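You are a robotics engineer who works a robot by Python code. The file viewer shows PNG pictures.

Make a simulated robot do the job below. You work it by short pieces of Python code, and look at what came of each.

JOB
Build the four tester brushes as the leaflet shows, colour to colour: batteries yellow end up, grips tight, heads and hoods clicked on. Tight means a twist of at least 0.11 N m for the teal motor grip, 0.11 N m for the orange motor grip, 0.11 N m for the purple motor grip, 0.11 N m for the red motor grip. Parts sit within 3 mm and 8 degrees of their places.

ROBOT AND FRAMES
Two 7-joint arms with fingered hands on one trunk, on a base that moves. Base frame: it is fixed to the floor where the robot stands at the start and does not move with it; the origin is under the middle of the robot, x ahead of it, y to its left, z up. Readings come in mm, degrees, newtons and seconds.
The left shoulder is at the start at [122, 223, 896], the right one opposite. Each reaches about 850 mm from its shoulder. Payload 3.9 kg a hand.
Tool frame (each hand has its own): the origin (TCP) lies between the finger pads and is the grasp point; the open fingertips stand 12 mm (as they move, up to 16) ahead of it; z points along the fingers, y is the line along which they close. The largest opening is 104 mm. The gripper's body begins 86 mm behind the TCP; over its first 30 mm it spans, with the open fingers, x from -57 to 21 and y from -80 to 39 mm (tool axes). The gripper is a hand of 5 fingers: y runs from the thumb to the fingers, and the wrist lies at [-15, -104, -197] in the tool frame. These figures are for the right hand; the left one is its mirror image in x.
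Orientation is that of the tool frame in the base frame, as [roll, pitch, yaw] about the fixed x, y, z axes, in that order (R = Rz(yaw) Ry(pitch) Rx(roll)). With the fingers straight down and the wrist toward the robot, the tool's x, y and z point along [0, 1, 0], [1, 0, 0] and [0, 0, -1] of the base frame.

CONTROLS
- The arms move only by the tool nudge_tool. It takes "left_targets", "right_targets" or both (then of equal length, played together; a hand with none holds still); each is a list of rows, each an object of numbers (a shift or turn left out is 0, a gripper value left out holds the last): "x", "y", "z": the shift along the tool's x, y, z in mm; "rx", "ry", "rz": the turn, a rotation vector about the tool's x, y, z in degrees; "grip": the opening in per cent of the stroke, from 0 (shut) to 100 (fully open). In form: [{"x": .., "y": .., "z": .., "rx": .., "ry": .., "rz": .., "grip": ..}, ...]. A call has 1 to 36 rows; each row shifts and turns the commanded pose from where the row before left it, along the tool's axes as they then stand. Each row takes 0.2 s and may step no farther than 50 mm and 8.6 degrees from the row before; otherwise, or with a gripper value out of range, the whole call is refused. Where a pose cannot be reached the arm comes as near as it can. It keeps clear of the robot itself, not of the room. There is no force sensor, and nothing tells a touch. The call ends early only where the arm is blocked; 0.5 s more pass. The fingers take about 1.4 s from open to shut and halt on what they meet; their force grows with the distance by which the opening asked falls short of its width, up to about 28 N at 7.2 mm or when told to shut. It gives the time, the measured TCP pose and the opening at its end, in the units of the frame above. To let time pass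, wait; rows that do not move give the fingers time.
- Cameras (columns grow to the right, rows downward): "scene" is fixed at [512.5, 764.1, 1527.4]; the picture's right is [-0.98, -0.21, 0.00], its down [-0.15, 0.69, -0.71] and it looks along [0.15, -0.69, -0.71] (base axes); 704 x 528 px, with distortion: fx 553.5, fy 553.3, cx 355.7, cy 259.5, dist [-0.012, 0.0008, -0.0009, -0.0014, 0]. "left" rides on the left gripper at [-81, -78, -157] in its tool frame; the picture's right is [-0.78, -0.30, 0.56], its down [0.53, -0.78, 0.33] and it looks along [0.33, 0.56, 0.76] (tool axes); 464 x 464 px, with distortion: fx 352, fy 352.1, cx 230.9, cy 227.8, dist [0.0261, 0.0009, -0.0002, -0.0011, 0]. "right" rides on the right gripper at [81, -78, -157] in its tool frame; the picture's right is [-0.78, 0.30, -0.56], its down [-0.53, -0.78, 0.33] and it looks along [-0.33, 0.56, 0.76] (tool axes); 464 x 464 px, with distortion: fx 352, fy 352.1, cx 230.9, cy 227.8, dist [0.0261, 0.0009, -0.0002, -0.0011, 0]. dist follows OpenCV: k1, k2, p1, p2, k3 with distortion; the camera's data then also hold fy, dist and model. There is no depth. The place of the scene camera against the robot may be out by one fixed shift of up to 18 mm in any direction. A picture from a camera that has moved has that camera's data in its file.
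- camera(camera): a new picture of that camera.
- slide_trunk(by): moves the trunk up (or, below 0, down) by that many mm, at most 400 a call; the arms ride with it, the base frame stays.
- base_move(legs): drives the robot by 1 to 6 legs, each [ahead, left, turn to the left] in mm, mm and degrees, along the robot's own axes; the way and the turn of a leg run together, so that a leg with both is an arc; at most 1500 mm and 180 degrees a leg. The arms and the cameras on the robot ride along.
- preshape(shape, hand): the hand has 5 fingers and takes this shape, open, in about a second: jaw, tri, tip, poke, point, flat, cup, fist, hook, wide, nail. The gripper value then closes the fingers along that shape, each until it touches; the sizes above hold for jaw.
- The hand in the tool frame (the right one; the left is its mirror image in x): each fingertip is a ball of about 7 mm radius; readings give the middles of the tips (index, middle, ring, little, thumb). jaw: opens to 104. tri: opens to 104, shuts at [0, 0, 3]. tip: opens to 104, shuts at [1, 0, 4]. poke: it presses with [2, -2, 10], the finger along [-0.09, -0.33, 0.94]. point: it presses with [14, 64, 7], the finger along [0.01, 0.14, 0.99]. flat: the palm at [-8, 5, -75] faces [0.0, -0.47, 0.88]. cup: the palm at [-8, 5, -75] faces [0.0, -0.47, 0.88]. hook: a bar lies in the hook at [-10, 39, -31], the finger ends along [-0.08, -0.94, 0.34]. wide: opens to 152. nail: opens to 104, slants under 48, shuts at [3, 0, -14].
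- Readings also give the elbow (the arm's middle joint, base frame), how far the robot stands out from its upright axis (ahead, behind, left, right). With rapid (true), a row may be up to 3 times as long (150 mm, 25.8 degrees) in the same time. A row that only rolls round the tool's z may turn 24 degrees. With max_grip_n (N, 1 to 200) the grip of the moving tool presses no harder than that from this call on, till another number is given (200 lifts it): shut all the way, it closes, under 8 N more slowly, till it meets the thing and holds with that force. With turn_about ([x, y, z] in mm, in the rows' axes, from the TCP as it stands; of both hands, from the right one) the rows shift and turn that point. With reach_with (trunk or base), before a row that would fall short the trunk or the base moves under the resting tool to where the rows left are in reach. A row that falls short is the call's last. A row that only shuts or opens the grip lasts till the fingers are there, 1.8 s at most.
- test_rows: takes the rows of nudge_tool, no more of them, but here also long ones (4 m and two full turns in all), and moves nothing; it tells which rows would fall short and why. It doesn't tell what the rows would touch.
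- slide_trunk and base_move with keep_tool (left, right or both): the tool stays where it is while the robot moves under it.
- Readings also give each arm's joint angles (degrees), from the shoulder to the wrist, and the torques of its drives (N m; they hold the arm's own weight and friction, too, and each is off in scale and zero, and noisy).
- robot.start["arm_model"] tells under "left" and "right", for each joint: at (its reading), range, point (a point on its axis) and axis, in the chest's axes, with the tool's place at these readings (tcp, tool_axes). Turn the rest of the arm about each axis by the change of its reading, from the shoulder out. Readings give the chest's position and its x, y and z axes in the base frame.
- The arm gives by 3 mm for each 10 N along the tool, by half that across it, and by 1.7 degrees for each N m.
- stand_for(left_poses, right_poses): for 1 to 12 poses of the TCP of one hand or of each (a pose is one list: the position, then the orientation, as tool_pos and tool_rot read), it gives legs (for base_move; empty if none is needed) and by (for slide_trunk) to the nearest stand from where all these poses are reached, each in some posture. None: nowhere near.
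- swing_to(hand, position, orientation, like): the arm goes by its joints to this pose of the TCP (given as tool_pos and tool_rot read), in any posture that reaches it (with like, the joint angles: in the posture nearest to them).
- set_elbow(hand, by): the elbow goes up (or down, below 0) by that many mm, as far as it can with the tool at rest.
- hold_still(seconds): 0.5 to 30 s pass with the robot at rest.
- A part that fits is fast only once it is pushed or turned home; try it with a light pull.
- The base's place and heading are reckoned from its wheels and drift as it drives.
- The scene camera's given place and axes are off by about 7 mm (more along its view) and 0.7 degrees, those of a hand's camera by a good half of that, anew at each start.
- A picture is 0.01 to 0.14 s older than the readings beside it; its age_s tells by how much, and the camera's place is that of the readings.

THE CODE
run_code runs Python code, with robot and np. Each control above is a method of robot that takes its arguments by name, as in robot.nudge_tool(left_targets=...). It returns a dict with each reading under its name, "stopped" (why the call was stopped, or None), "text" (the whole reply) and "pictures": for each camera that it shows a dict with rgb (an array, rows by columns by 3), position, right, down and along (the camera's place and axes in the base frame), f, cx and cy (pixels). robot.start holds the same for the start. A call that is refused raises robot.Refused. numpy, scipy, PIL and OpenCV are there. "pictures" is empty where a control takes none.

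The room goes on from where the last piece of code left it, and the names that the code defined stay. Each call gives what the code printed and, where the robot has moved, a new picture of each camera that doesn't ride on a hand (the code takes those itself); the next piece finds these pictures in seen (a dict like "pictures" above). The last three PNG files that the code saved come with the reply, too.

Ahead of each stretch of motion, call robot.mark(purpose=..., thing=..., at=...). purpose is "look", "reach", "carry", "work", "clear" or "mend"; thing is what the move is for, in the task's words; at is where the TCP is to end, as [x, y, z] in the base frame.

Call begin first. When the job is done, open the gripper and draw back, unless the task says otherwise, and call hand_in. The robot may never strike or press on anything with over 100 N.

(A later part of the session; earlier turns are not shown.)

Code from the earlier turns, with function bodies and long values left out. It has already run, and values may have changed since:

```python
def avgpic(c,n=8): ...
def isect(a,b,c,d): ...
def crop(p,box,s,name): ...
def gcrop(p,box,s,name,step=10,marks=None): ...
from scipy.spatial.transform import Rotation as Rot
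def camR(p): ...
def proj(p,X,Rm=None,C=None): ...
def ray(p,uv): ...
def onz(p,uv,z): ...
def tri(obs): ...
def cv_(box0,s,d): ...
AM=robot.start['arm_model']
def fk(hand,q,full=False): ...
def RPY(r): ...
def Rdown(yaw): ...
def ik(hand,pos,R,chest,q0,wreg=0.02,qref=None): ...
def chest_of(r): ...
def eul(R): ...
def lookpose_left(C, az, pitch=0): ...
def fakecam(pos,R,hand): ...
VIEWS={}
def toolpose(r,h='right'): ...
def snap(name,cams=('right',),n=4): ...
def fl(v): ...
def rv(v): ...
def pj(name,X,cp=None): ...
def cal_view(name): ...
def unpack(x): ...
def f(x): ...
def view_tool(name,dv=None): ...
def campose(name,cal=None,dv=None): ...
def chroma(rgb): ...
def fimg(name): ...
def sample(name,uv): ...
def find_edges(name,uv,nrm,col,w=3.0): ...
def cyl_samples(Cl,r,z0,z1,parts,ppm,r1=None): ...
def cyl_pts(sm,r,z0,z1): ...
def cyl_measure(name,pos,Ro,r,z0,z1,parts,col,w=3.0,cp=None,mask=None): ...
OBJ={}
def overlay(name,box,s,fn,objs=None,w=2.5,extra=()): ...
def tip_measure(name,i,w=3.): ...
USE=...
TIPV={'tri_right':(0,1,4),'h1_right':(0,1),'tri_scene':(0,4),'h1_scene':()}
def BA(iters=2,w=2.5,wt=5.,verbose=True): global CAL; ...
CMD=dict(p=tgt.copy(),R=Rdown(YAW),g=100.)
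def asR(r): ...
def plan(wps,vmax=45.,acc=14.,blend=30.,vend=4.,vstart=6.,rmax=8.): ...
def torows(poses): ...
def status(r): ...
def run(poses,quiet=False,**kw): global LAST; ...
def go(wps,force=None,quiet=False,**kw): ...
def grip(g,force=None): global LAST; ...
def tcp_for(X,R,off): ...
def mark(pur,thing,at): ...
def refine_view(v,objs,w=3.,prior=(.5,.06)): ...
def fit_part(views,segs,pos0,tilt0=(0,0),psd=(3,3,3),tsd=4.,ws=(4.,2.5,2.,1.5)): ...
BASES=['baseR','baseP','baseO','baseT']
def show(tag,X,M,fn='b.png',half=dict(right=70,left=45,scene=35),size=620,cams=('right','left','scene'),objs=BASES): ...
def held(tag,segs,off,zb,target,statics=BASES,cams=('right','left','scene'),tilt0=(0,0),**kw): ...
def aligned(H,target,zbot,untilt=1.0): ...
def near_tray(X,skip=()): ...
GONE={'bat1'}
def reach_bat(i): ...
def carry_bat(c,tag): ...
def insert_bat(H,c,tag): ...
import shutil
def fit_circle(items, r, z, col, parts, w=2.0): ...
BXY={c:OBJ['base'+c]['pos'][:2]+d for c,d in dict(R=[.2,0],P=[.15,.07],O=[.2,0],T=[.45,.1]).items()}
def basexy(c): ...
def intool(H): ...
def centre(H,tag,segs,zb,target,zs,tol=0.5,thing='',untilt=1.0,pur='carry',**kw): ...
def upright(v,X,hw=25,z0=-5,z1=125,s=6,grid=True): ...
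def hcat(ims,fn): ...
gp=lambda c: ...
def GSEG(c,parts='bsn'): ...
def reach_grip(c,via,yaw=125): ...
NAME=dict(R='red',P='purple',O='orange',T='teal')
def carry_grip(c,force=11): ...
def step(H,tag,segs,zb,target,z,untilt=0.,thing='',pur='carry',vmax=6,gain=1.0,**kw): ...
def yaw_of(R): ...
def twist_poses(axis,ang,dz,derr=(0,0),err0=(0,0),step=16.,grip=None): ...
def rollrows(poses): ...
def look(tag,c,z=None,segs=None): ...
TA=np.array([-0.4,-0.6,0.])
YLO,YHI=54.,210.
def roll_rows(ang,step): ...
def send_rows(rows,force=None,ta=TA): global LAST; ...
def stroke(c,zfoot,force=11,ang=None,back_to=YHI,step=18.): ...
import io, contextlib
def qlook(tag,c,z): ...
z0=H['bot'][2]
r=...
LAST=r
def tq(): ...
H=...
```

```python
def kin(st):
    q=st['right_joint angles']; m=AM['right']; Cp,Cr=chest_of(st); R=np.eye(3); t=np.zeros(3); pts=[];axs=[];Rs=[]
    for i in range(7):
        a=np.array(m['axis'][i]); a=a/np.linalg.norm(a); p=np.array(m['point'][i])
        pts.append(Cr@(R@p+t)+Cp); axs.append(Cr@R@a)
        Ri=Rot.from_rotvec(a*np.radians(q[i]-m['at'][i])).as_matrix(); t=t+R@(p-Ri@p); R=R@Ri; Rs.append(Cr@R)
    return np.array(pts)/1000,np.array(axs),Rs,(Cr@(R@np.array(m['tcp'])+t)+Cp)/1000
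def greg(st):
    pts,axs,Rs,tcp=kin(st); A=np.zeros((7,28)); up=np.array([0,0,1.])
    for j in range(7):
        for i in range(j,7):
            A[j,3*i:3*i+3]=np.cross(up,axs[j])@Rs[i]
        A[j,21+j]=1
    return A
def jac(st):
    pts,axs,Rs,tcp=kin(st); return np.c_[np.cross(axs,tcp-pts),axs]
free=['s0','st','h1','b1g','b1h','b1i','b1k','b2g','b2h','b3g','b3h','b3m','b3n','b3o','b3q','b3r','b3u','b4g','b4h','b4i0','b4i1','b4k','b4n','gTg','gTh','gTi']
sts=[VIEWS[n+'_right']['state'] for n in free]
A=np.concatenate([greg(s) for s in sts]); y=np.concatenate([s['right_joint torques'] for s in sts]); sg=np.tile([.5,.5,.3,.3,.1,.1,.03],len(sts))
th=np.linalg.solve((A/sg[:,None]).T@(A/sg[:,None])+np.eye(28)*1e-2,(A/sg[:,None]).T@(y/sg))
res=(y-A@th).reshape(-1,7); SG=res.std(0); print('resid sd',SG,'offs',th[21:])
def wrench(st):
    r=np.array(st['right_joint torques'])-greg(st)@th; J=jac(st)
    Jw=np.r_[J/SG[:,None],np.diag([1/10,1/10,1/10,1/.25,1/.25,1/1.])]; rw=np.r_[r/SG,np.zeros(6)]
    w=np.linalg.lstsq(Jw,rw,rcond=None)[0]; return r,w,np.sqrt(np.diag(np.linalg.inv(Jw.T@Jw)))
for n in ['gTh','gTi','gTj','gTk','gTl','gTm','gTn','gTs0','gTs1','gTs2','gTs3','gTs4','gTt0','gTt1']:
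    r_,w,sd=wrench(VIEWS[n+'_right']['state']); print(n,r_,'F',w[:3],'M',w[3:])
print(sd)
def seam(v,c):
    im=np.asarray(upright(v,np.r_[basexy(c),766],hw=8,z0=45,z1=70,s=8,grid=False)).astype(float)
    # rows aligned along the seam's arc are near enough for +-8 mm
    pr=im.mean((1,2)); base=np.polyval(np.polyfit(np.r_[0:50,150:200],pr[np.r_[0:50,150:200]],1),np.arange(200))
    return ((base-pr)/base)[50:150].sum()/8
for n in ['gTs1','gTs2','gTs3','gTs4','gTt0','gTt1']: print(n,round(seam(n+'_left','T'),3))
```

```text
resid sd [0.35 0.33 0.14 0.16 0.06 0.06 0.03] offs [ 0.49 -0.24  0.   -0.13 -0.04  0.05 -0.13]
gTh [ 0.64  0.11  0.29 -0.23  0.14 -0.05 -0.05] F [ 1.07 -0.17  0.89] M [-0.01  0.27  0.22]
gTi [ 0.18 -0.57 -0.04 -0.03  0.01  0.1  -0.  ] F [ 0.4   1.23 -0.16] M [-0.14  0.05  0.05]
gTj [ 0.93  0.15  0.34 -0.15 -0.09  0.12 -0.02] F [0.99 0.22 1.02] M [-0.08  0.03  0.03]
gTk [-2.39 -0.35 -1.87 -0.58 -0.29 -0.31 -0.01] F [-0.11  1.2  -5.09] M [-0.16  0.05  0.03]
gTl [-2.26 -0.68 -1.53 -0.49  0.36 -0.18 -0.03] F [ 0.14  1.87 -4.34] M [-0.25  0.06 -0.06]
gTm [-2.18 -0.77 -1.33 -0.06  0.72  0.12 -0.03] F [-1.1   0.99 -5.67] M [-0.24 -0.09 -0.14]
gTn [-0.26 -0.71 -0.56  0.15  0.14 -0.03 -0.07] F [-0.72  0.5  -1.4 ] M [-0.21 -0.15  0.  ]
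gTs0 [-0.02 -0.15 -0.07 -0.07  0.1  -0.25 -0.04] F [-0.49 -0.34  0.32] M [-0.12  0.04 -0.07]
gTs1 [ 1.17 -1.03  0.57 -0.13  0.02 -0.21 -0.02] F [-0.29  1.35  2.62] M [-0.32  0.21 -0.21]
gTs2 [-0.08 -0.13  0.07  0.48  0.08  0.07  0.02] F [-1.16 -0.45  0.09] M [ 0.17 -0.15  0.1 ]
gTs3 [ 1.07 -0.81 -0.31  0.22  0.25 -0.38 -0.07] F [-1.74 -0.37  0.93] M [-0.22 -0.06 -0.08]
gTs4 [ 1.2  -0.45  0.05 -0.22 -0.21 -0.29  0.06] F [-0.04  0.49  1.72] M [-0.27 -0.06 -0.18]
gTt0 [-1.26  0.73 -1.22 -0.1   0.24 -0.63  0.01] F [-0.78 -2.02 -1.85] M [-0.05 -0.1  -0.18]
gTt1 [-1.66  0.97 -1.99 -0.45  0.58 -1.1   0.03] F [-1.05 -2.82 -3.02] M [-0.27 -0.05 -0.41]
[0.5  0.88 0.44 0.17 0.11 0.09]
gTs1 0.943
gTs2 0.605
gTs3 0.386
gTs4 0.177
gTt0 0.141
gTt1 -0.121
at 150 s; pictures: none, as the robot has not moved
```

```python
def wq():
    r_,w,sd=wrench(LAST); print('   yaw',round(yaw_of(CMD['R'])),'res',r_[3:],'F',w[:3],'M',w[3:],'tips',[LAST['right_fingertips'][i] for i in (0,1,4)]); return w
mark('work','teal motor grip',CMD['p'])
send_rows(roll_rows(20,8.),force=16); wq(); H=qlook('gTt2','T',824.2); print(seam('gTt2_left','T'))
send_rows(roll_rows(20,8.)); wq(); H=qlook('gTt3','T',824.2); print(seam('gTt3_left','T'))
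hcat([gcrop(VIEWS[n+'_right'],(190,240,290,350),4.5,None) for n in ['gTs3','gTs4','gTt1','gTt3']],'a.png')
```

```text
t 151.3 pos [641.7 445.7 897.2] err [0.64 1.52 1.11] rot err [-0.02 -0.2   1.1 ] open 19.9 stopped None
   yaw 84 res [-0.57  0.73 -1.65  0.06] F [-2.16 -5.56 -0.31] M [-0.2   0.09 -0.52] tips [[9.8, 14.5, 4.3], [-7.9, 18.0, 4.5], [-2.8, -20.8, 2.0]]
   foot z 824.07 off [-0.26 -0.24] tilt [ 0.1 -0. ] tq [-0.52, -0.06, -1.72, -0.06] tips [[9.8, 14.5, 4.3], [-7.9, 18.0, 4.5], [-2.8, -20.8, 2.0]]
0.07838689580517176
t 152.5 pos [643.7 449.7 897.1] err [2.56 5.76 1.01] rot err [ 0.63 -0.08  0.4 ] open 18.8 stopped None
   yaw 64 res [ 0.77  2.19 -4.06 -0.53] F [-11.57 -17.97   0.92] M [ 0.15 -0.12 -0.15] tips [[8.5, 10.4, 2.9], [-8.5, 19.5, 4.2], [9.0, -11.6, 1.1]]
   foot z 824.23 off [-0.47  0.24] tilt [0.19 0.11] tq [0.91, 1.46, -4.28, -0.65] tips [[8.5, 10.4, 2.9], [-8.5, 19.5, 4.2], [9.0, -11.6, 1.1]]
-0.21657438028563472
at 152 s; pictures: scene, b.png, a.png
```

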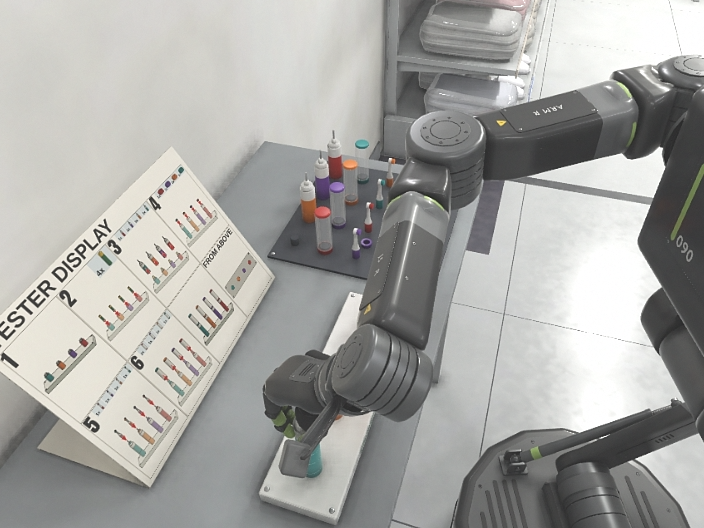

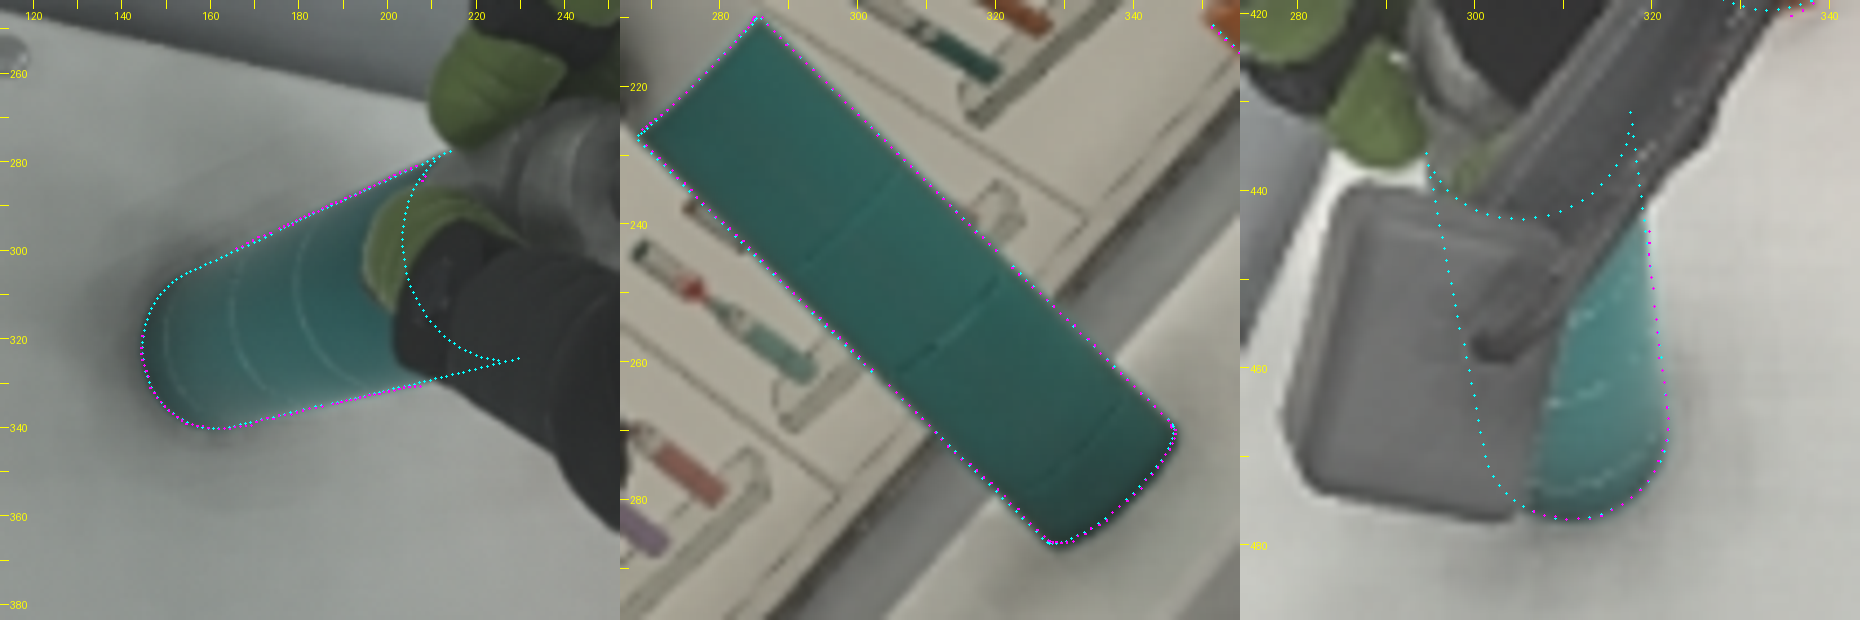

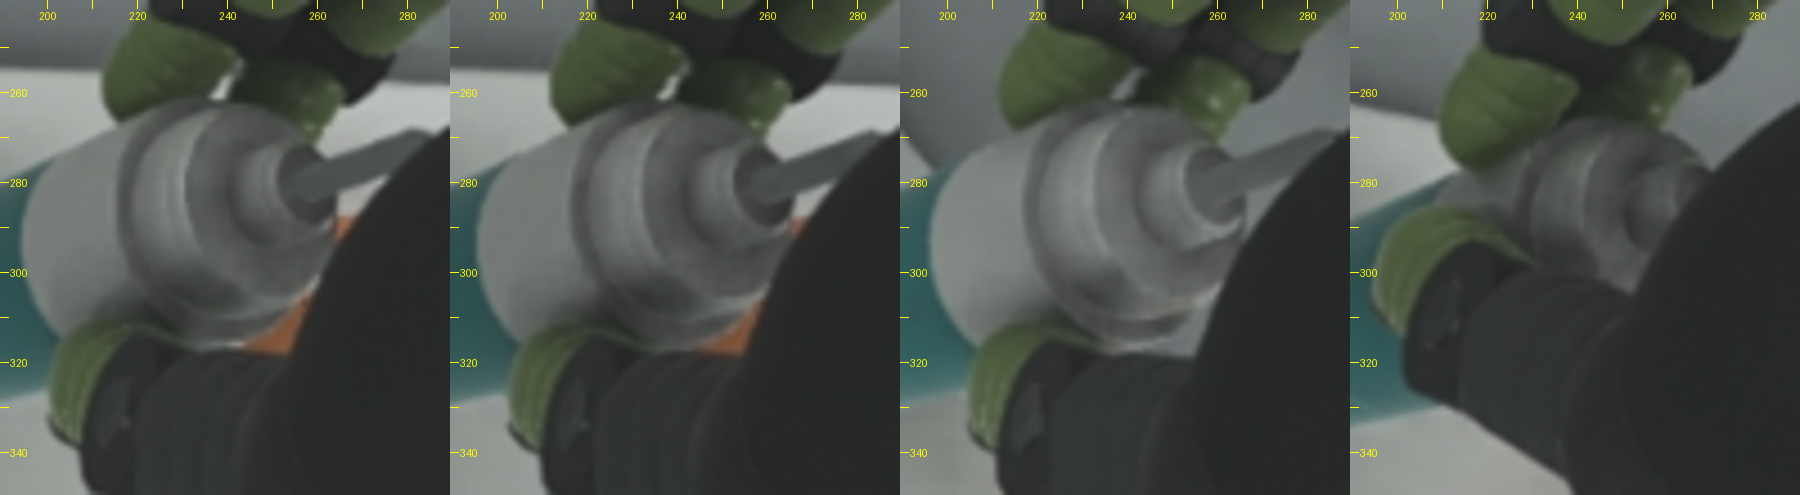

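```python
mark('clear','teal motor grip',CMD['p']); grip(44)
H=qlook('gTu','T',824.2); shutil.copy('b.png','a.png')
p0=CMD['p'].copy(); GG=np.array([-0.3,0.2,72.8])
reach_grip('O',[([p0[0],p0[1],985],None,46)])
```

```text
t 154.9 pos [642.8 443.7 896.8] err [ 1.66 -0.24  0.71] rot err [0.13 0.05 0.  ] open 46.5 stopped None
 tips [[9.5, 30.5, 3.5], [-9.4, 30.3, 4.3], [-25.5, -7.6, -56.3], [-35.8, -8.7, -61.8], [-0.3, -31.2, 3.3]]
   foot z 824.18 off [-0.14  0.16] tilt [0.28 0.04] tq [-0.05, -0.62, -0.32, -0.16] tips [[9.5, 30.5, 3.5], [-9.4, 30.3, 4.3], [-0.3, -31.2, 3.3]]
t 159.0 pos [789.6 -88.1 836.9] err [ 1.02 -1.79 -1.1 ] rot err [ 0.2  -0.11 -0.1 ] open 47.8 stopped None
fit med 0.19 sd [0.21 0.09 0.29 0.09 0.1 ] n [('r', 118)]
grip in tool [ 2.19 -0.5  71.38] [75.4, 67.9, -87.5, 68.3, 107.2, -40.8, -29.9]
at 159 s; pictures: scene, a.png, b.png
```

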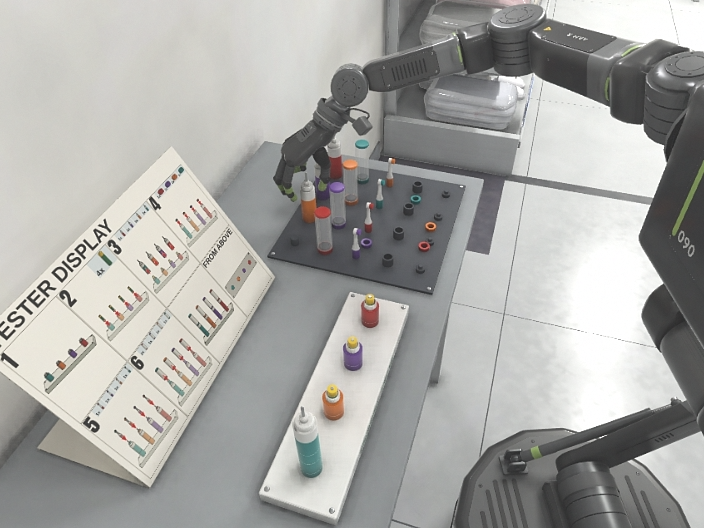

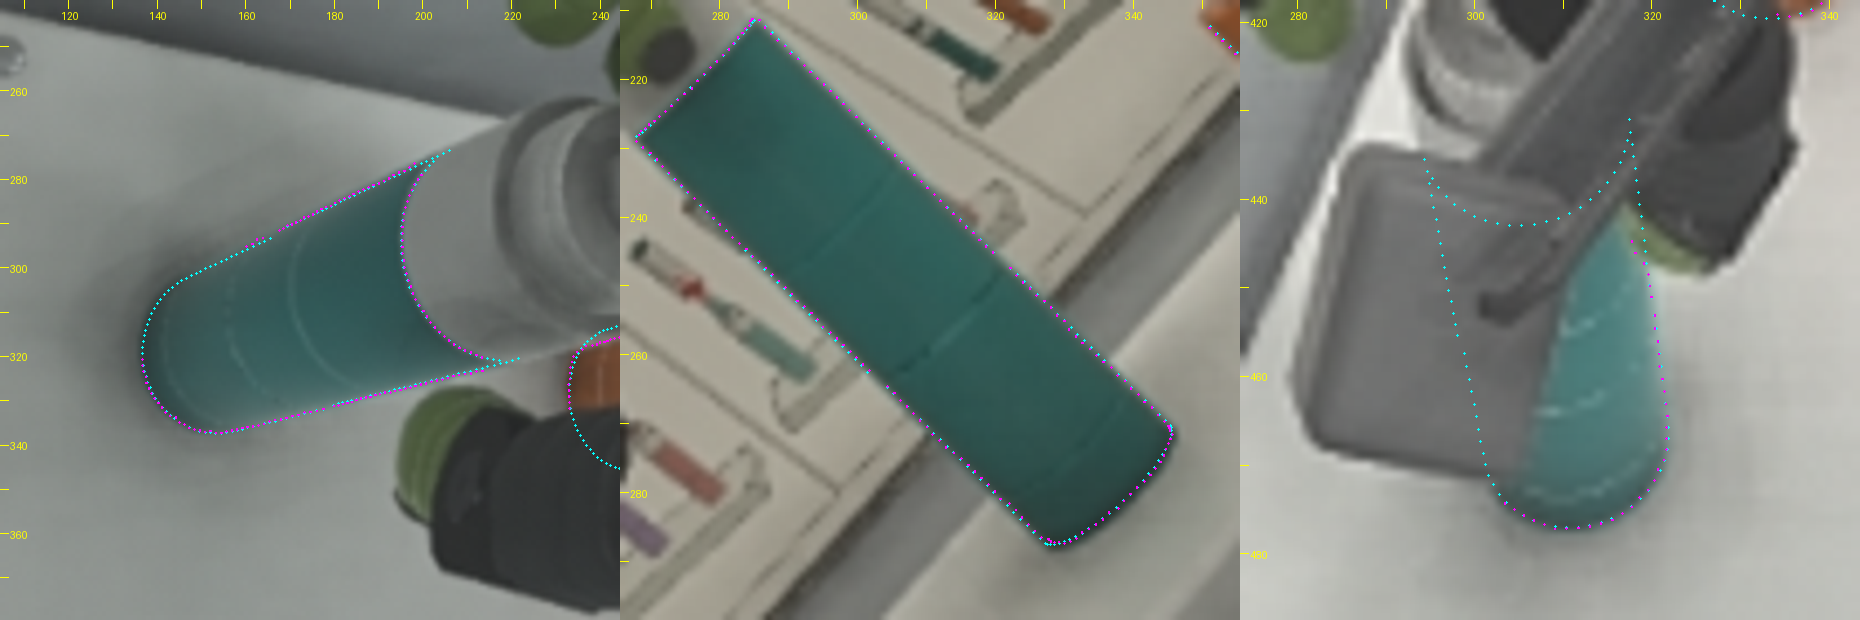

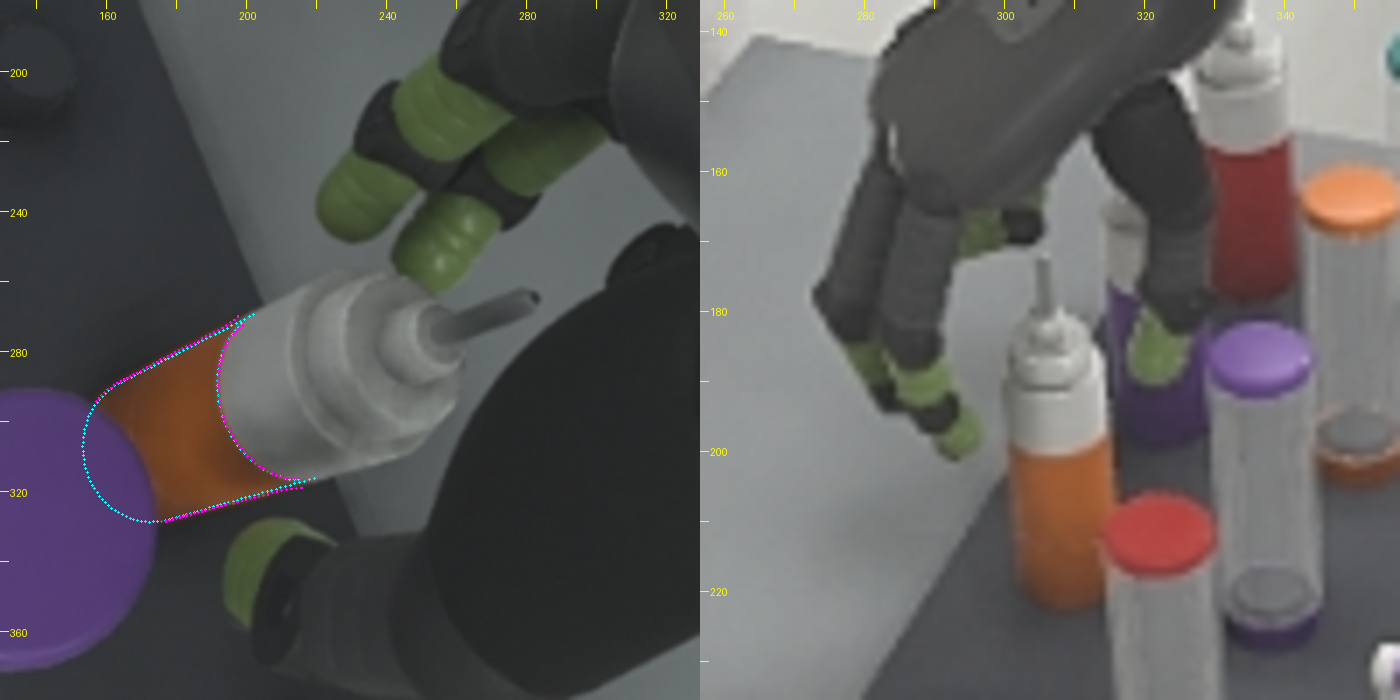

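```python
def carry_grip(c,force=11,fix=None):
    if fix is not None:
        mark('reach',NAME[c]+' motor grip',CMD['p']); run([(CMD['p']+CMD['R']@np.array(fix,float),CMD['R'],CMD['g']),(CMD['p']+CMD['R']@np.array(fix,float),CMD['R'],0.)],max_grip_n=force)
    else: grip(0,force=force)
    GONE.add('grip'+c)
    h=tcp_for([*basexy(c),851],YHI,[-0.6,-0.6,72.4])-np.array([0,1.2,0.6]); p0=CMD['p'].copy()
    mark('carry',NAME[c]+' motor grip',h)
    go([([p0[0],p0[1],968],),([h[0],h[1],968],YHI),(h,)],blend=[35,25],vmax=42,acc=9,vstart=4)
    print(LAST['right_fingertips'],LAST['right_joint angles'])
    tag='g%sh'%c; snap(tag,('right','left','scene'))
    return held(tag,GSEG(c),[-0.6,-0.6,72.4],0,basexy(c),ws=(6,4,2.5,2,1.5))
H=carry_grip('O',fix=[1.8,-0.2,-0.5])
```

```text
t 161.4 pos [786.8 -83.8 838.7] err [-0.59  1.15  0.2 ] rot err [ 0.11 -0.16 -0.1 ] open 22.4 stopped None
t 166.4 pos [628.8 352.5 924.1] err [-1.09 -1.15  1.3 ] rot err [ 0.31  0.06 -0.2 ] open 20.8 stopped None
[[8.5, 18.2, 3.7], [-9.1, 17.0, 4.4], [-24.7, -4.2, -65.8], [-36.3, -6.4, -69.9], [-0.2, -19.6, 3.1]] [84.3, 23.2, -82.2, 72.8, 113.1, -71.7, -60.9]
fit med 0.19 sd [0.12 0.14 0.18 0.21 0.22] n [('r', 130), ('l', 98), ('s', 57)]
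tcp [628.7  352.69 925.02] cmd err [-1.19 -0.96  2.22] | ref [628.4  353.43 850.02] in tool [-0.1   0.36 75.01] tilt [-0.48  0.2 ] | bottom [628.4  353.43 850.02] off target [-2.31 -1.2 ]
at 166 s; pictures: scene, b.png
```

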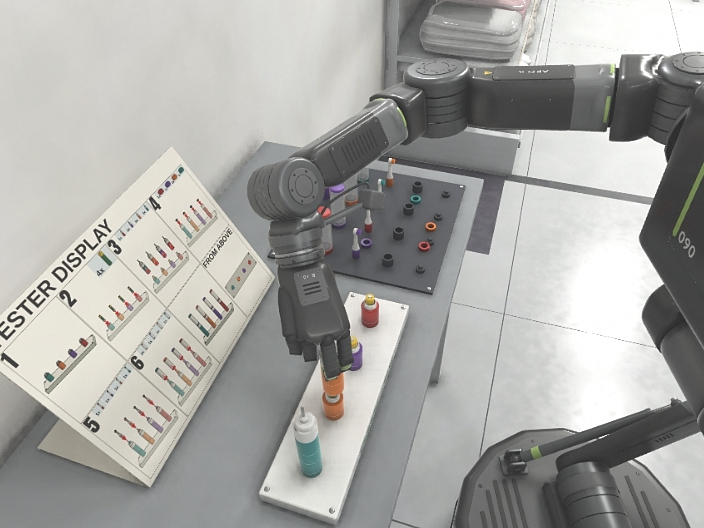

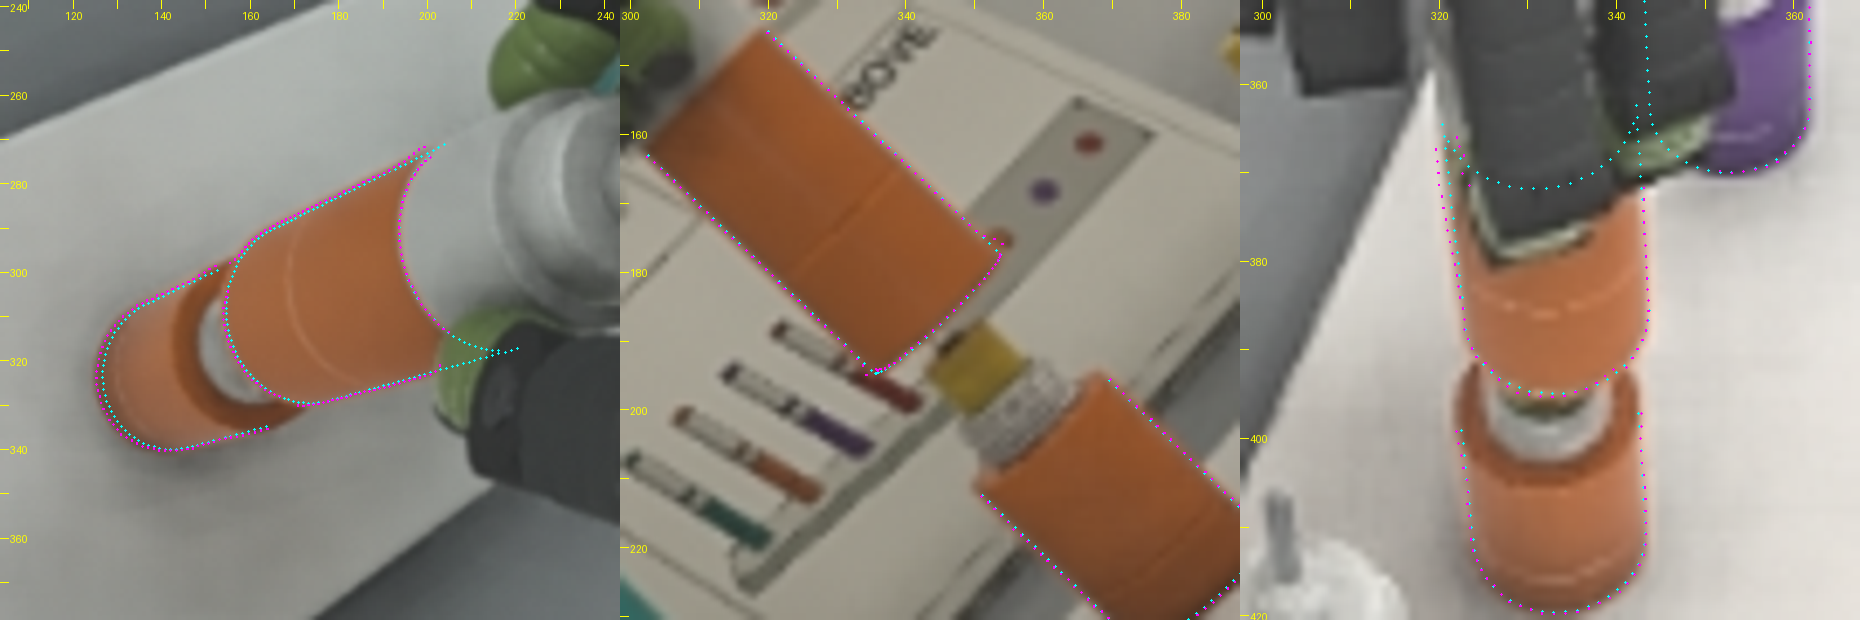

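```python
for v in ['b1h_right','b2h_right','b3h_right','b4h_right','b4n_right','gTh_right','gTm_right','gTt1_right','gOh_right','b4g_left','gOh_left']: USE[v]=BASES; 
USE['gTg_right']=[k for k in OBJ if k[:3] in('cap','gri','hea','rin')]
USE['gOg_right']=[k for k in OBJ if k[:3] in('cap','gri','hea','rin') and k!='gripT']
USE['b4g_right']=[k for k in OBJ if k[:3] in('cap','gri','hea','rin')]+['bat4']
TIPV['b4n_right']=(0,1); TIPV['gTg_right']=(0,1)
old={c:OBJ['base'+c]['pos'].copy() for c in 'RPOT'}
BA(2,wt=3.)
for c in 'RPOT': BXY[c]+=OBJ['base'+c]['pos'][:2]-old[c][:2]
overlay('gOh_right',(0,0,464,464),2.5,'a.png',objs=BASES)
```

```text
median res 0.13045096837407003
{'scene': array([-11.46,  -2.89, -11.73,  -0.14,  -0.86,  -0.41]), 'right': array([ 0.62, -4.43, -4.38,  0.2 ,  0.5 , -0.03]), 'left': array([ 1.52,  2.41,  3.73,  0.33,  0.07, -0.1 ]), 'odo': array([ 1.52,  3.88, -0.05])} sd [0.87 0.56 1.1  0.05 0.06 0.04 0.25 0.25 0.45 0.04 0.04 0.04] {'scene': np.float64(0.008485357384331966), 'right': np.float64(0.04539895722077953), 'left': np.float64(-0.01547196759974491)} {0: np.float64(6.545512665538574), 1: np.float64(6.545512665538574), 4: np.float64(7.339990820863379)}
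b1g_right [ 0.1  -0.7   0.93  0.01  0.01 -0.05]
b1g_scene [ 0.05 -0.05  0.06  0.   -0.   -0.  ]
b1h_right [-0.12  0.16  0.15  0.01  0.    0.01]
b2h_right [-0.79  0.54 -0.32  0.03  0.02  0.  ]
b3h_right [ 0.24 -0.05 -0.15 -0.02 -0.    0.05]
b4g_left [-0.15 -0.1   0.08  0.01 -0.   -0.02]
b4g_right [ 0.21  0.41 -0.28 -0.03  0.03 -0.03]
b4h_right [ 0.34  0.18 -0.    0.01 -0.01 -0.01]
b4n_right [ 0.14 -0.6   0.48 -0.   -0.   -0.02]
gOg_right [-0.03 -0.74  0.25 -0.03  0.01 -0.04]
gOh_left [-0.17  0.04 -0.08  0.    0.   -0.  ]
gOh_right [ 0.07 -0.61  0.78 -0.02  0.01 -0.06]
gTg_right [ 0.35  0.55 -1.09  0.   -0.02  0.03]
gTh_right [-0.11  0.91  0.12  0.03  0.    0.04]
gTm_right [ 0.03 -0.14  0.02 -0.   -0.01  0.  ]
gTt1_right [ 0.03 -0.16 -0.18  0.01 -0.   -0.01]
h1_right [ 0.13 -0.01  0.32  0.01 -0.01 -0.03]
s0_left [ 0.31  0.17 -0.42 -0.    0.   -0.02]
s0_right [-0.29 -0.13 -0.4  -0.02  0.02  0.05]
st_left [-0.02  0.19 -0.03 -0.02  0.02  0.04]
tri_right [-0.42  0.08 -0.2   0.03 -0.    0.06]
tri_scene [ 0.12  0.05 -0.04  0.   -0.   -0.  ]
cap {'r': 14.55, 'z0': -4.15, 'z1': 0.0} {'capR': array([734.44,   0.25, 862.36]), 'capP': array([725.57, -79.03, 862.43]), 'capO': array([ 716.79, -158.53,  862.46]), 'capT': array([ 707.59, -238.23,  862.5 ])}
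ring {'r': 10.86, 'z0': -0.61, 'z1': 0.0} {'ringR': array([544.14, -40.39, 773.34]), 'ringP': array([657.32, -28.73, 773.3 ]), 'ringO': array([ 538.2 , -101.06,  773.21]), 'ringT': array([ 579.65, -184.43,  773.33])}
bat {'r': 6.97, 'z0': -10.59, 'z1': 0.0} {'bat1': array([607.31,  14.42, 814.29]), 'bat2': array([598.43, -64.99, 814.32]), 'bat3': array([ 589.86, -144.54,  814.35]), 'bat4': array([ 580.81, -224.06,  814.23])}
base {'r': 14.53, 'z0': -47.91, 'z1': -10.0} {'baseR': array([611.01, 175.  , 831.64]), 'baseP': array([620.84, 264.41, 831.89]), 'baseO': array([630.73, 353.83, 831.45]), 'baseT': array([640.51, 443.32, 831.72])}
grip {'r': 14.79, 'z0': -115.25, 'z1': -58.0} {'gripR': array([ 771.51, -245.02,  881.09]), 'gripP': array([ 780.38, -165.4 ,  881.11]), 'gripO': array([789.24, -86.05, 881.13]), 'gripT': array([797.83,  -6.68, 881.19])}
head {'r': 7.28, 'z0': -21.24, 'z1': 0.0} {'headR': array([661.87, -72.25, 787.44]), 'headP': array([670.71,   7.39, 787.5 ]), 'headO': array([ 644.36, -231.3 ,  787.46]), 'headT': array([ 653.14, -151.7 ,  787.49])}
{'ss1': array([651.47, 124.34, 783.88]), 'ss2': array([560.29, 134.24, 783.92]), 'ss4': array([600.01, 493.85, 782.81]), 'ts1': array([832.64,  31.23, 765.69]), 'ts2': array([522.42,  64.8 , 765.68]), 'pT': array([798.  ,  -6.84, 879.73]), 'pO': array([788.78, -86.04, 880.57]), 'pP': array([ 780.82, -166.03,  881.01]), 'pR': array([ 772.75, -246.27,  880.15])}
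at 166 s; pictures: a.png
```

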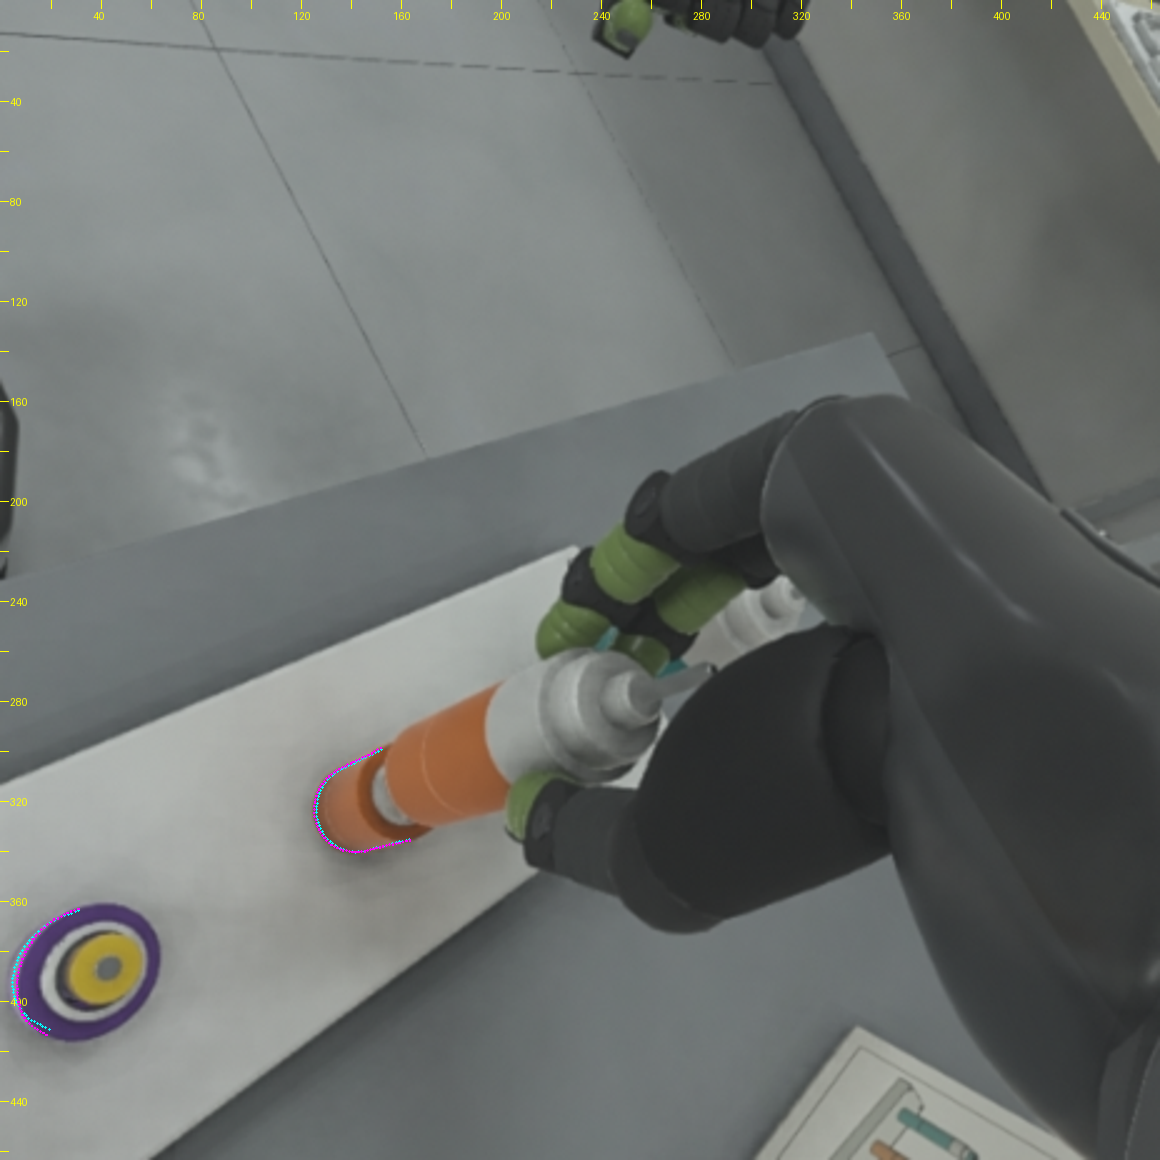

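```python
for c,vs in dict(O=['s1_scene','b2h_right','b2j_right','b1h_right','s0_left','b3n_right','b3h_right'],P=['s1_scene','b1h_right','b1k_right','h1_right','s0_left'],T=['s1_scene','b3n_right','b3h_right','b2h_right','b4h_right'],R=['s1_scene','h1_right','tri_right','b1g_right']).items():
    d=[]
    for v in vs:
        if v not in USE: refine_view(v,BASES)
        with contextlib.redirect_stdout(io.StringIO()): pos,tl,M=fit_part([v],[(8.2,-1,0,'N','K')],np.r_[OBJ['base'+c]['pos'][:2],833.46],psd=(2,2,.01),tsd=.01,ws=(2,2))
        d.append(pos[:2]-OBJ['base'+c]['pos'][:2])
    print(c,np.median(d,0),np.std(d,0))
BXY={c:OBJ['base'+c]['pos'][:2].copy() for c in 'RPOT'}
def held(tag,segs,off,zb,target,statics=None,cams=('right','left','scene'),tilt0=(0,0),**kw):
    vs=[tag+'_'+c for c in cams]
    loc=[min(BASES,key=lambda k:np.linalg.norm(OBJ[k]['pos'][:2]-target))] if statics is None else statics
    for v in vs: refine_view(v,loc if v.endswith('right') else BASES)
    tp,Rt=view_tool(tag+'_right')
    pos,tl,M=fit_part(vs,segs,tp+Rt@np.array(off,float),tilt0,**kw)
    Ro=rv([*tl,0]); bot=pos+Ro@np.array([0,0,zb])
    print('tcp',tp,'cmd err',tp-CMD['p'],'| ref',pos,'in tool',Rt.T@(pos-tp),'tilt',tl,'| bottom',bot,'off target',bot[:2]-target)
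    show(tag,(pos+bot)/2 if abs(zb)<60 else bot+[0,0,20],M)
    return dict(pos=pos,tilt=tl,bot=bot,tp=tp,Rt=Rt,M=M)
H=held('gOh',GSEG('O'),[0,0,73.5],0,basexy('O'))
H=step(H,'gOi',GSEG('O'),0,basexy('O'),836.,untilt=0,thing='orange motor grip')
```

```text
O [-0.13 -0.02] [0.09 0.17]
P [-0.07 -0.08] [0.09 0.17]
T [ 0.   -0.06] [0.1  0.08]
R [-0.1  -0.16] [0.17 0.13]
fit med 0.1 sd [0.11 0.13 0.16 0.19 0.21] n [('r', 133), ('l', 98), ('s', 56)]
tcp [629.31 352.8  923.89] cmd err [-0.58 -0.85  1.09] | ref [628.57 352.88 849.96] in tool [ 0.64  0.04 73.93] tilt [-0.75  0.36] | bottom [628.57 352.88 849.96] off target [-2.16 -0.95]
t 167.6 pos [631.7 354.5 909.9] err [-0.35 -0.1   1.06] rot err [ 0.26  0.15 -0.2 ] open 20.8 stopped None
 torques [18.73, 0.14, 7.56, 0.98, 0.75, 0.44, -0.08] tips [[8.5, 18.2, 3.7], [-9.1, 17.0, 4.4], [-0.2, -19.6, 3.1]]
fit med 0.17 sd [0.11 0.13 0.16 0.19 0.22] n [('r', 126), ('l', 121), ('s', 51)]
tcp [632.17 353.9  909.22] cmd err [ 0.12 -0.7   0.38] | ref [631.4  353.72 836.51] in tool [ 0.69 -0.16 72.71] tilt [-0.4   0.25] | bottom [631.4  353.72 836.51] off target [ 0.67 -0.11]
at 168 s; pictures: scene, b.png
```

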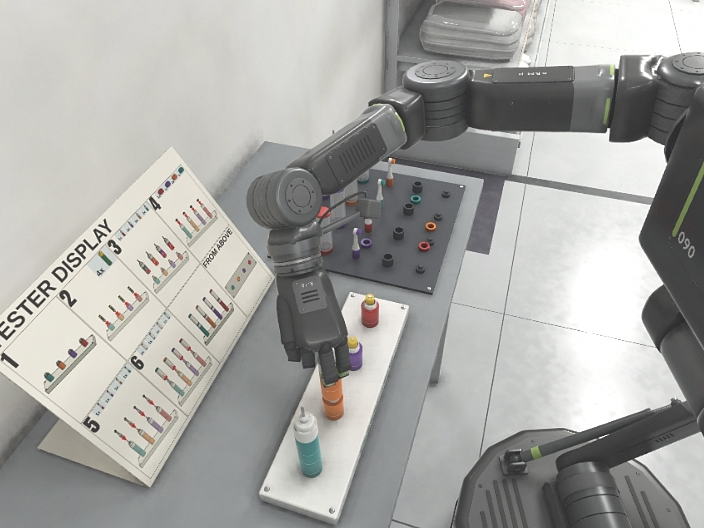

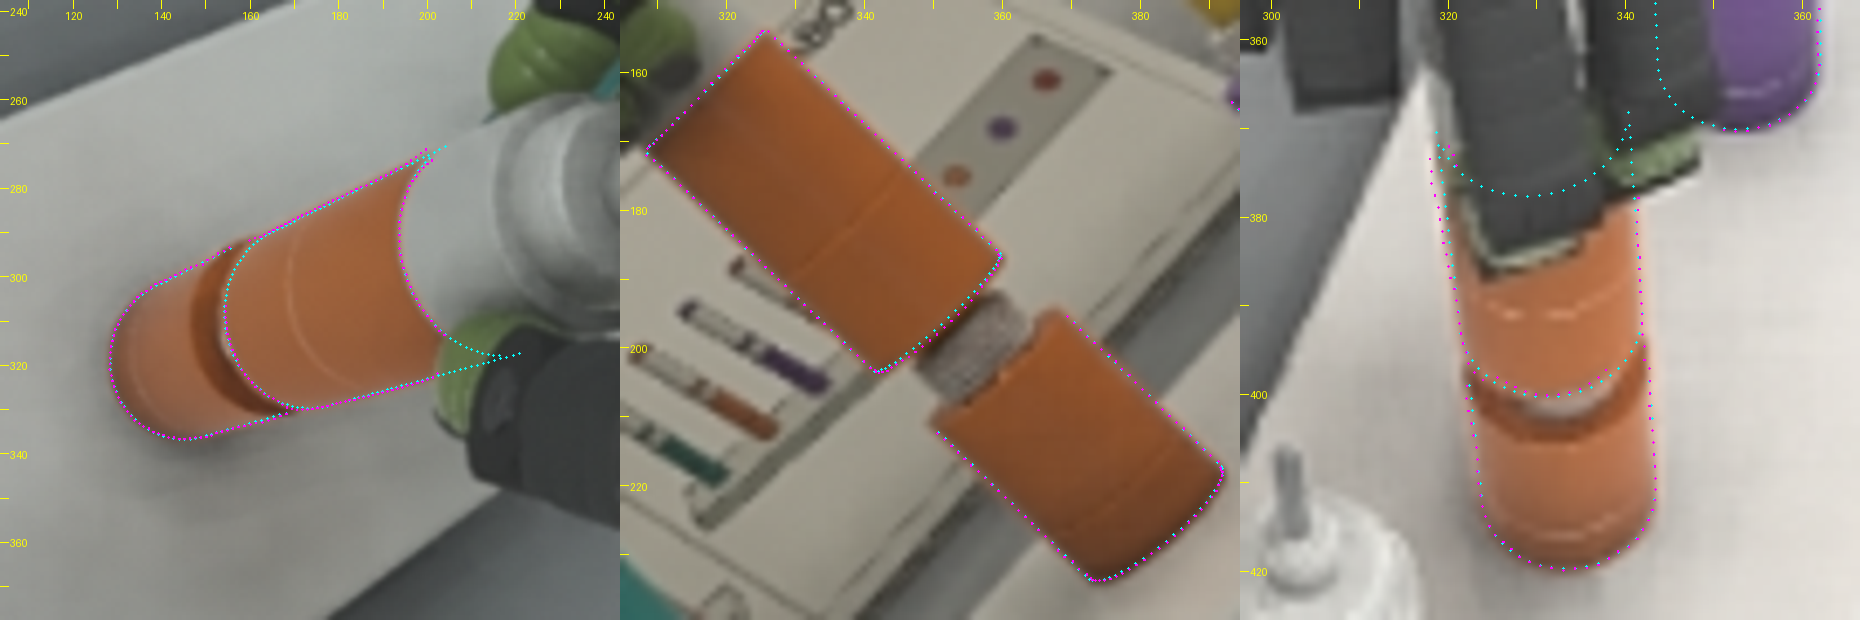

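```python
def seat_and_first(H,c):
    H=step(H,'g%sj'%c,GSEG(c,'sn'),0,basexy(c),827.8,thing=NAME[c]+' motor grip',vmax=3,gain=.8)
    if H['bot'][2]<830.9 and np.linalg.norm(H['tilt'])<1.5:
        ta=H['Rt'].T@(np.r_[basexy(c),H['tp'][2]]-H['tp']); ta[2]=0; print('axis in tool',ta)
        mark('work',NAME[c]+' motor grip',CMD['p'])
        send_rows(roll_rows(yaw_of(CMD['R'])-YLO,15.),ta=ta*0.7+TA*0.3); wq()
        H=qlook('g%sk'%c,c,829.4)
    else: print('NOT SEATED')
    return H
H=seat_and_first(H,'O')
```

```text
t 168.6 pos [631.7 353.  902.3] err [ 0.18 -1.69  2.17] rot err [ 0.22  0.01 -0.1 ] open 20.8 stopped None
 torques [16.37, 0.31, 6.67, 0.47, 0.06, 0.84, -0.2] tips [[8.5, 18.2, 3.7], [-9.1, 17.0, 4.4], [-0.2, -19.6, 3.1]]
fit med 0.07 sd [0.11 0.19 0.17 0.23 0.19] n [('r', 87), ('l', 93), ('s', 25)]
tcp [631.57 353.89 901.99] cmd err [ 0.06 -0.8   1.86] | ref [630.88 354.05 830.08] in tool [ 0.59  0.12 71.91] tilt [ 0.19 -0.12] | bottom [630.88 354.05 830.08] off target [0.15 0.22]
axis in tool [0.76 0.37 0.  ]
t 171.5 pos [630.1 354.  901.8] err [-0.71 -0.26  1.67] rot err [ 0.24 -0.18  0.1 ] open 22.1 stopped None
   yaw 54 res [-0.57  0.14  0.11 -0.02] F [ 1.48  1.36 -2.28] M [-0.29  0.19 -0.17] tips [[7.8, 16.7, 3.6], [-9.1, 17.0, 4.4], [-0.9, -20.7, 2.6]]
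   foot z 829.24 off [0.03 0.36] tilt [0.5  0.25] tq [-0.64, -0.49, -0.29, -0.14] tips [[7.8, 16.7, 3.6], [-9.1, 17.0, 4.4], [-0.9, -20.7, 2.6]]
at 171 s; pictures: scene, b.png
```

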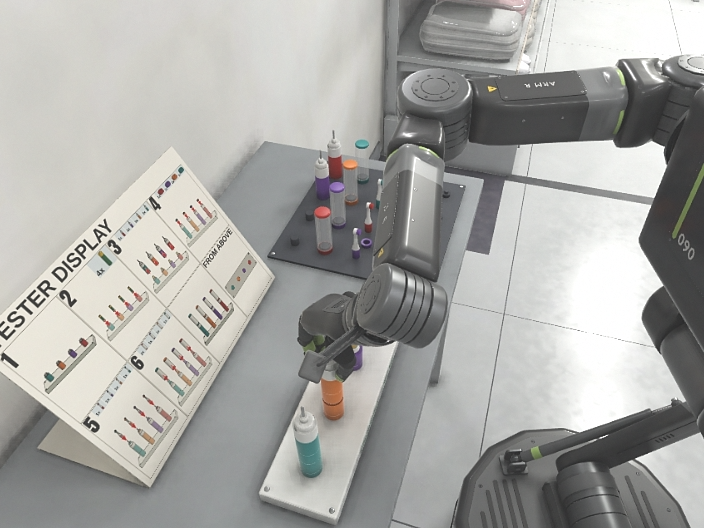

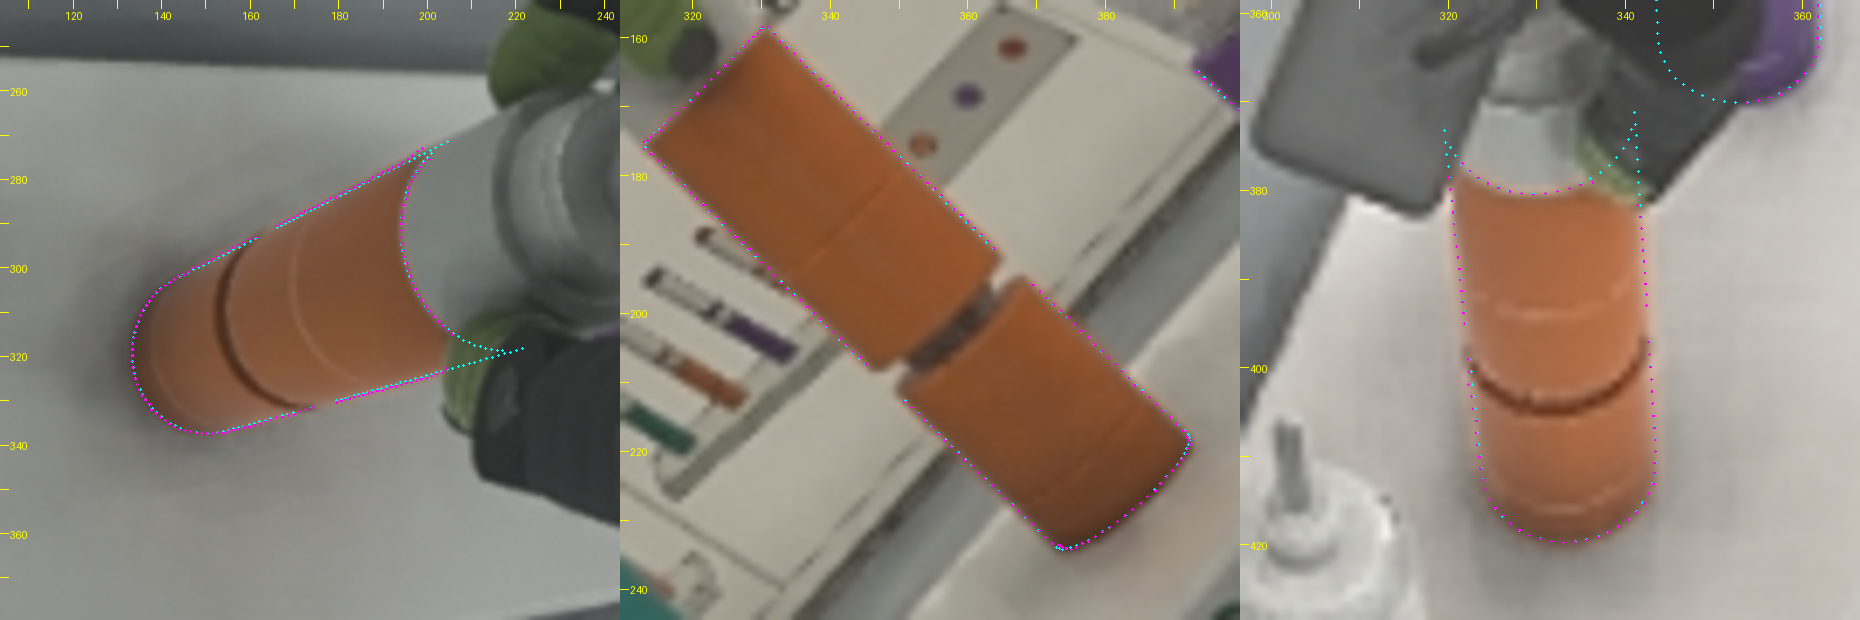

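```python
TA[:]=[0.1,-0.3,0]; ERRT=np.array([-0.1,-0.1,0.6]); YLO,YHI=52.,213.
def strokes(H,c,n=5):
    for i in range(n):
        z0=H['bot'][2]
        stroke(c,z0-0.9,back_to=YHI); H=qlook('g%ss%d'%(c,i),c,z0-0.9); w=wq()
        if z0-H['bot'][2]<0.5 or np.linalg.norm(w[:2])>8: print('CHECK'); break
    return H
H=strokes(H,'O')
```

```text
t 178.6 pos [632.2 353.4 900.6] err [ 1.19 -0.26  0.46] rot err [ 0.02 -0.14  0.3 ] open 23.1 stopped None
   foot z 828.48 off [-0.01  0.36] tilt [0.28 0.22] tq [-0.65, -1.07, -0.42, -0.09] tips [[9.5, 17.5, 3.7], [-9.1, 17.0, 4.4], [-0.9, -21.8, 2.9]]
   yaw 52 res [-0.59 -0.46 -0.01  0.03] F [ 2.32 -0.46  0.39] M [0.08 0.05 0.07] tips [[9.5, 17.5, 3.7], [-9.1, 17.0, 4.4], [-0.9, -21.8, 2.9]]
t 185.6 pos [631.5 353.7 899.7] err [0.49 0.04 0.32] rot err [ 0.08 -0.06  0.1 ] open 24.4 stopped None
   foot z 827.74 off [-0.    0.52] tilt [0.49 0.1 ] tq [-0.23, -0.6, -0.9, -0.18] tips [[9.2, 17.2, 3.4], [-9.1, 17.0, 4.4], [0.2, -21.2, 3.6]]
   yaw 52 res [-0.17  0.01 -0.49 -0.06] F [ 0.09 -3.    0.6 ] M [0.16 0.04 0.09] tips [[9.2, 17.2, 3.4], [-9.1, 17.0, 4.4], [0.2, -21.2, 3.6]]
t 192.4 pos [630.6 352.4 899.5] err [-0.41 -1.26  0.86] rot err [ 0.16 -0.12  0.2 ] open 21.3 stopped None
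   foot z 826.96 off [0.08 0.37] tilt [0.31 0.17] tq [-0.94, -1.14, -0.55, -0.07] tips [[9.6, 16.8, 4.4], [-8.2, 17.6, 3.5], [0.4, -19.9, 2.4]]
   yaw 52 res [-0.86 -0.53 -0.13  0.05] F [2.51 1.62 2.54] M [-0.31  0.18 -0.17] tips [[9.6, 16.8, 4.4], [-8.2, 17.6, 3.5], [0.4, -19.9, 2.4]]
t 199.6 pos [631.5 353.9 897.9] err [0.49 0.24 0.04] rot err [-0.14 -0.02  0.2 ] open 21.2 stopped None
   foot z 825.92 off [0.02 0.45] tilt [0.45 0.23] tq [-0.82, -1.14, -0.79, -0.06] tips [[9.6, 16.8, 4.4], [-9.2, 17.4, 4.0], [0.6, -21.9, 3.4]]
   yaw 52 res [-0.76 -0.53 -0.37  0.06] F [ 2.12 -0.92  1.34] M [-0.08 -0.01 -0.04] tips [[9.6, 16.8, 4.4], [-9.2, 17.4, 4.0], [0.6, -21.9, 3.4]]
t 206.6 pos [631.2 353.9 897.1] err [0.19 0.24 0.28] rot err [ 0.06  0.08 -0.2 ] open 20.2 stopped None
   foot z 824.99 off [0.06 0.32] tilt [0.43 0.19] tq [-0.78, -0.98, -0.99, -0.13] tips [[9.6, 16.8, 4.4], [-8.2, 17.8, 4.8], [-1.2, -20.4, 3.2]]
   yaw 52 res [-0.7  -0.37 -0.57 -0.01] F [ 1.62 -1.88  2.38] M [-0.06  0.08 -0.01] tips [[9.6, 16.8, 4.4], [-8.2, 17.8, 4.8], [-1.2, -20.4, 3.2]]
at 207 s; pictures: scene, b.png
```

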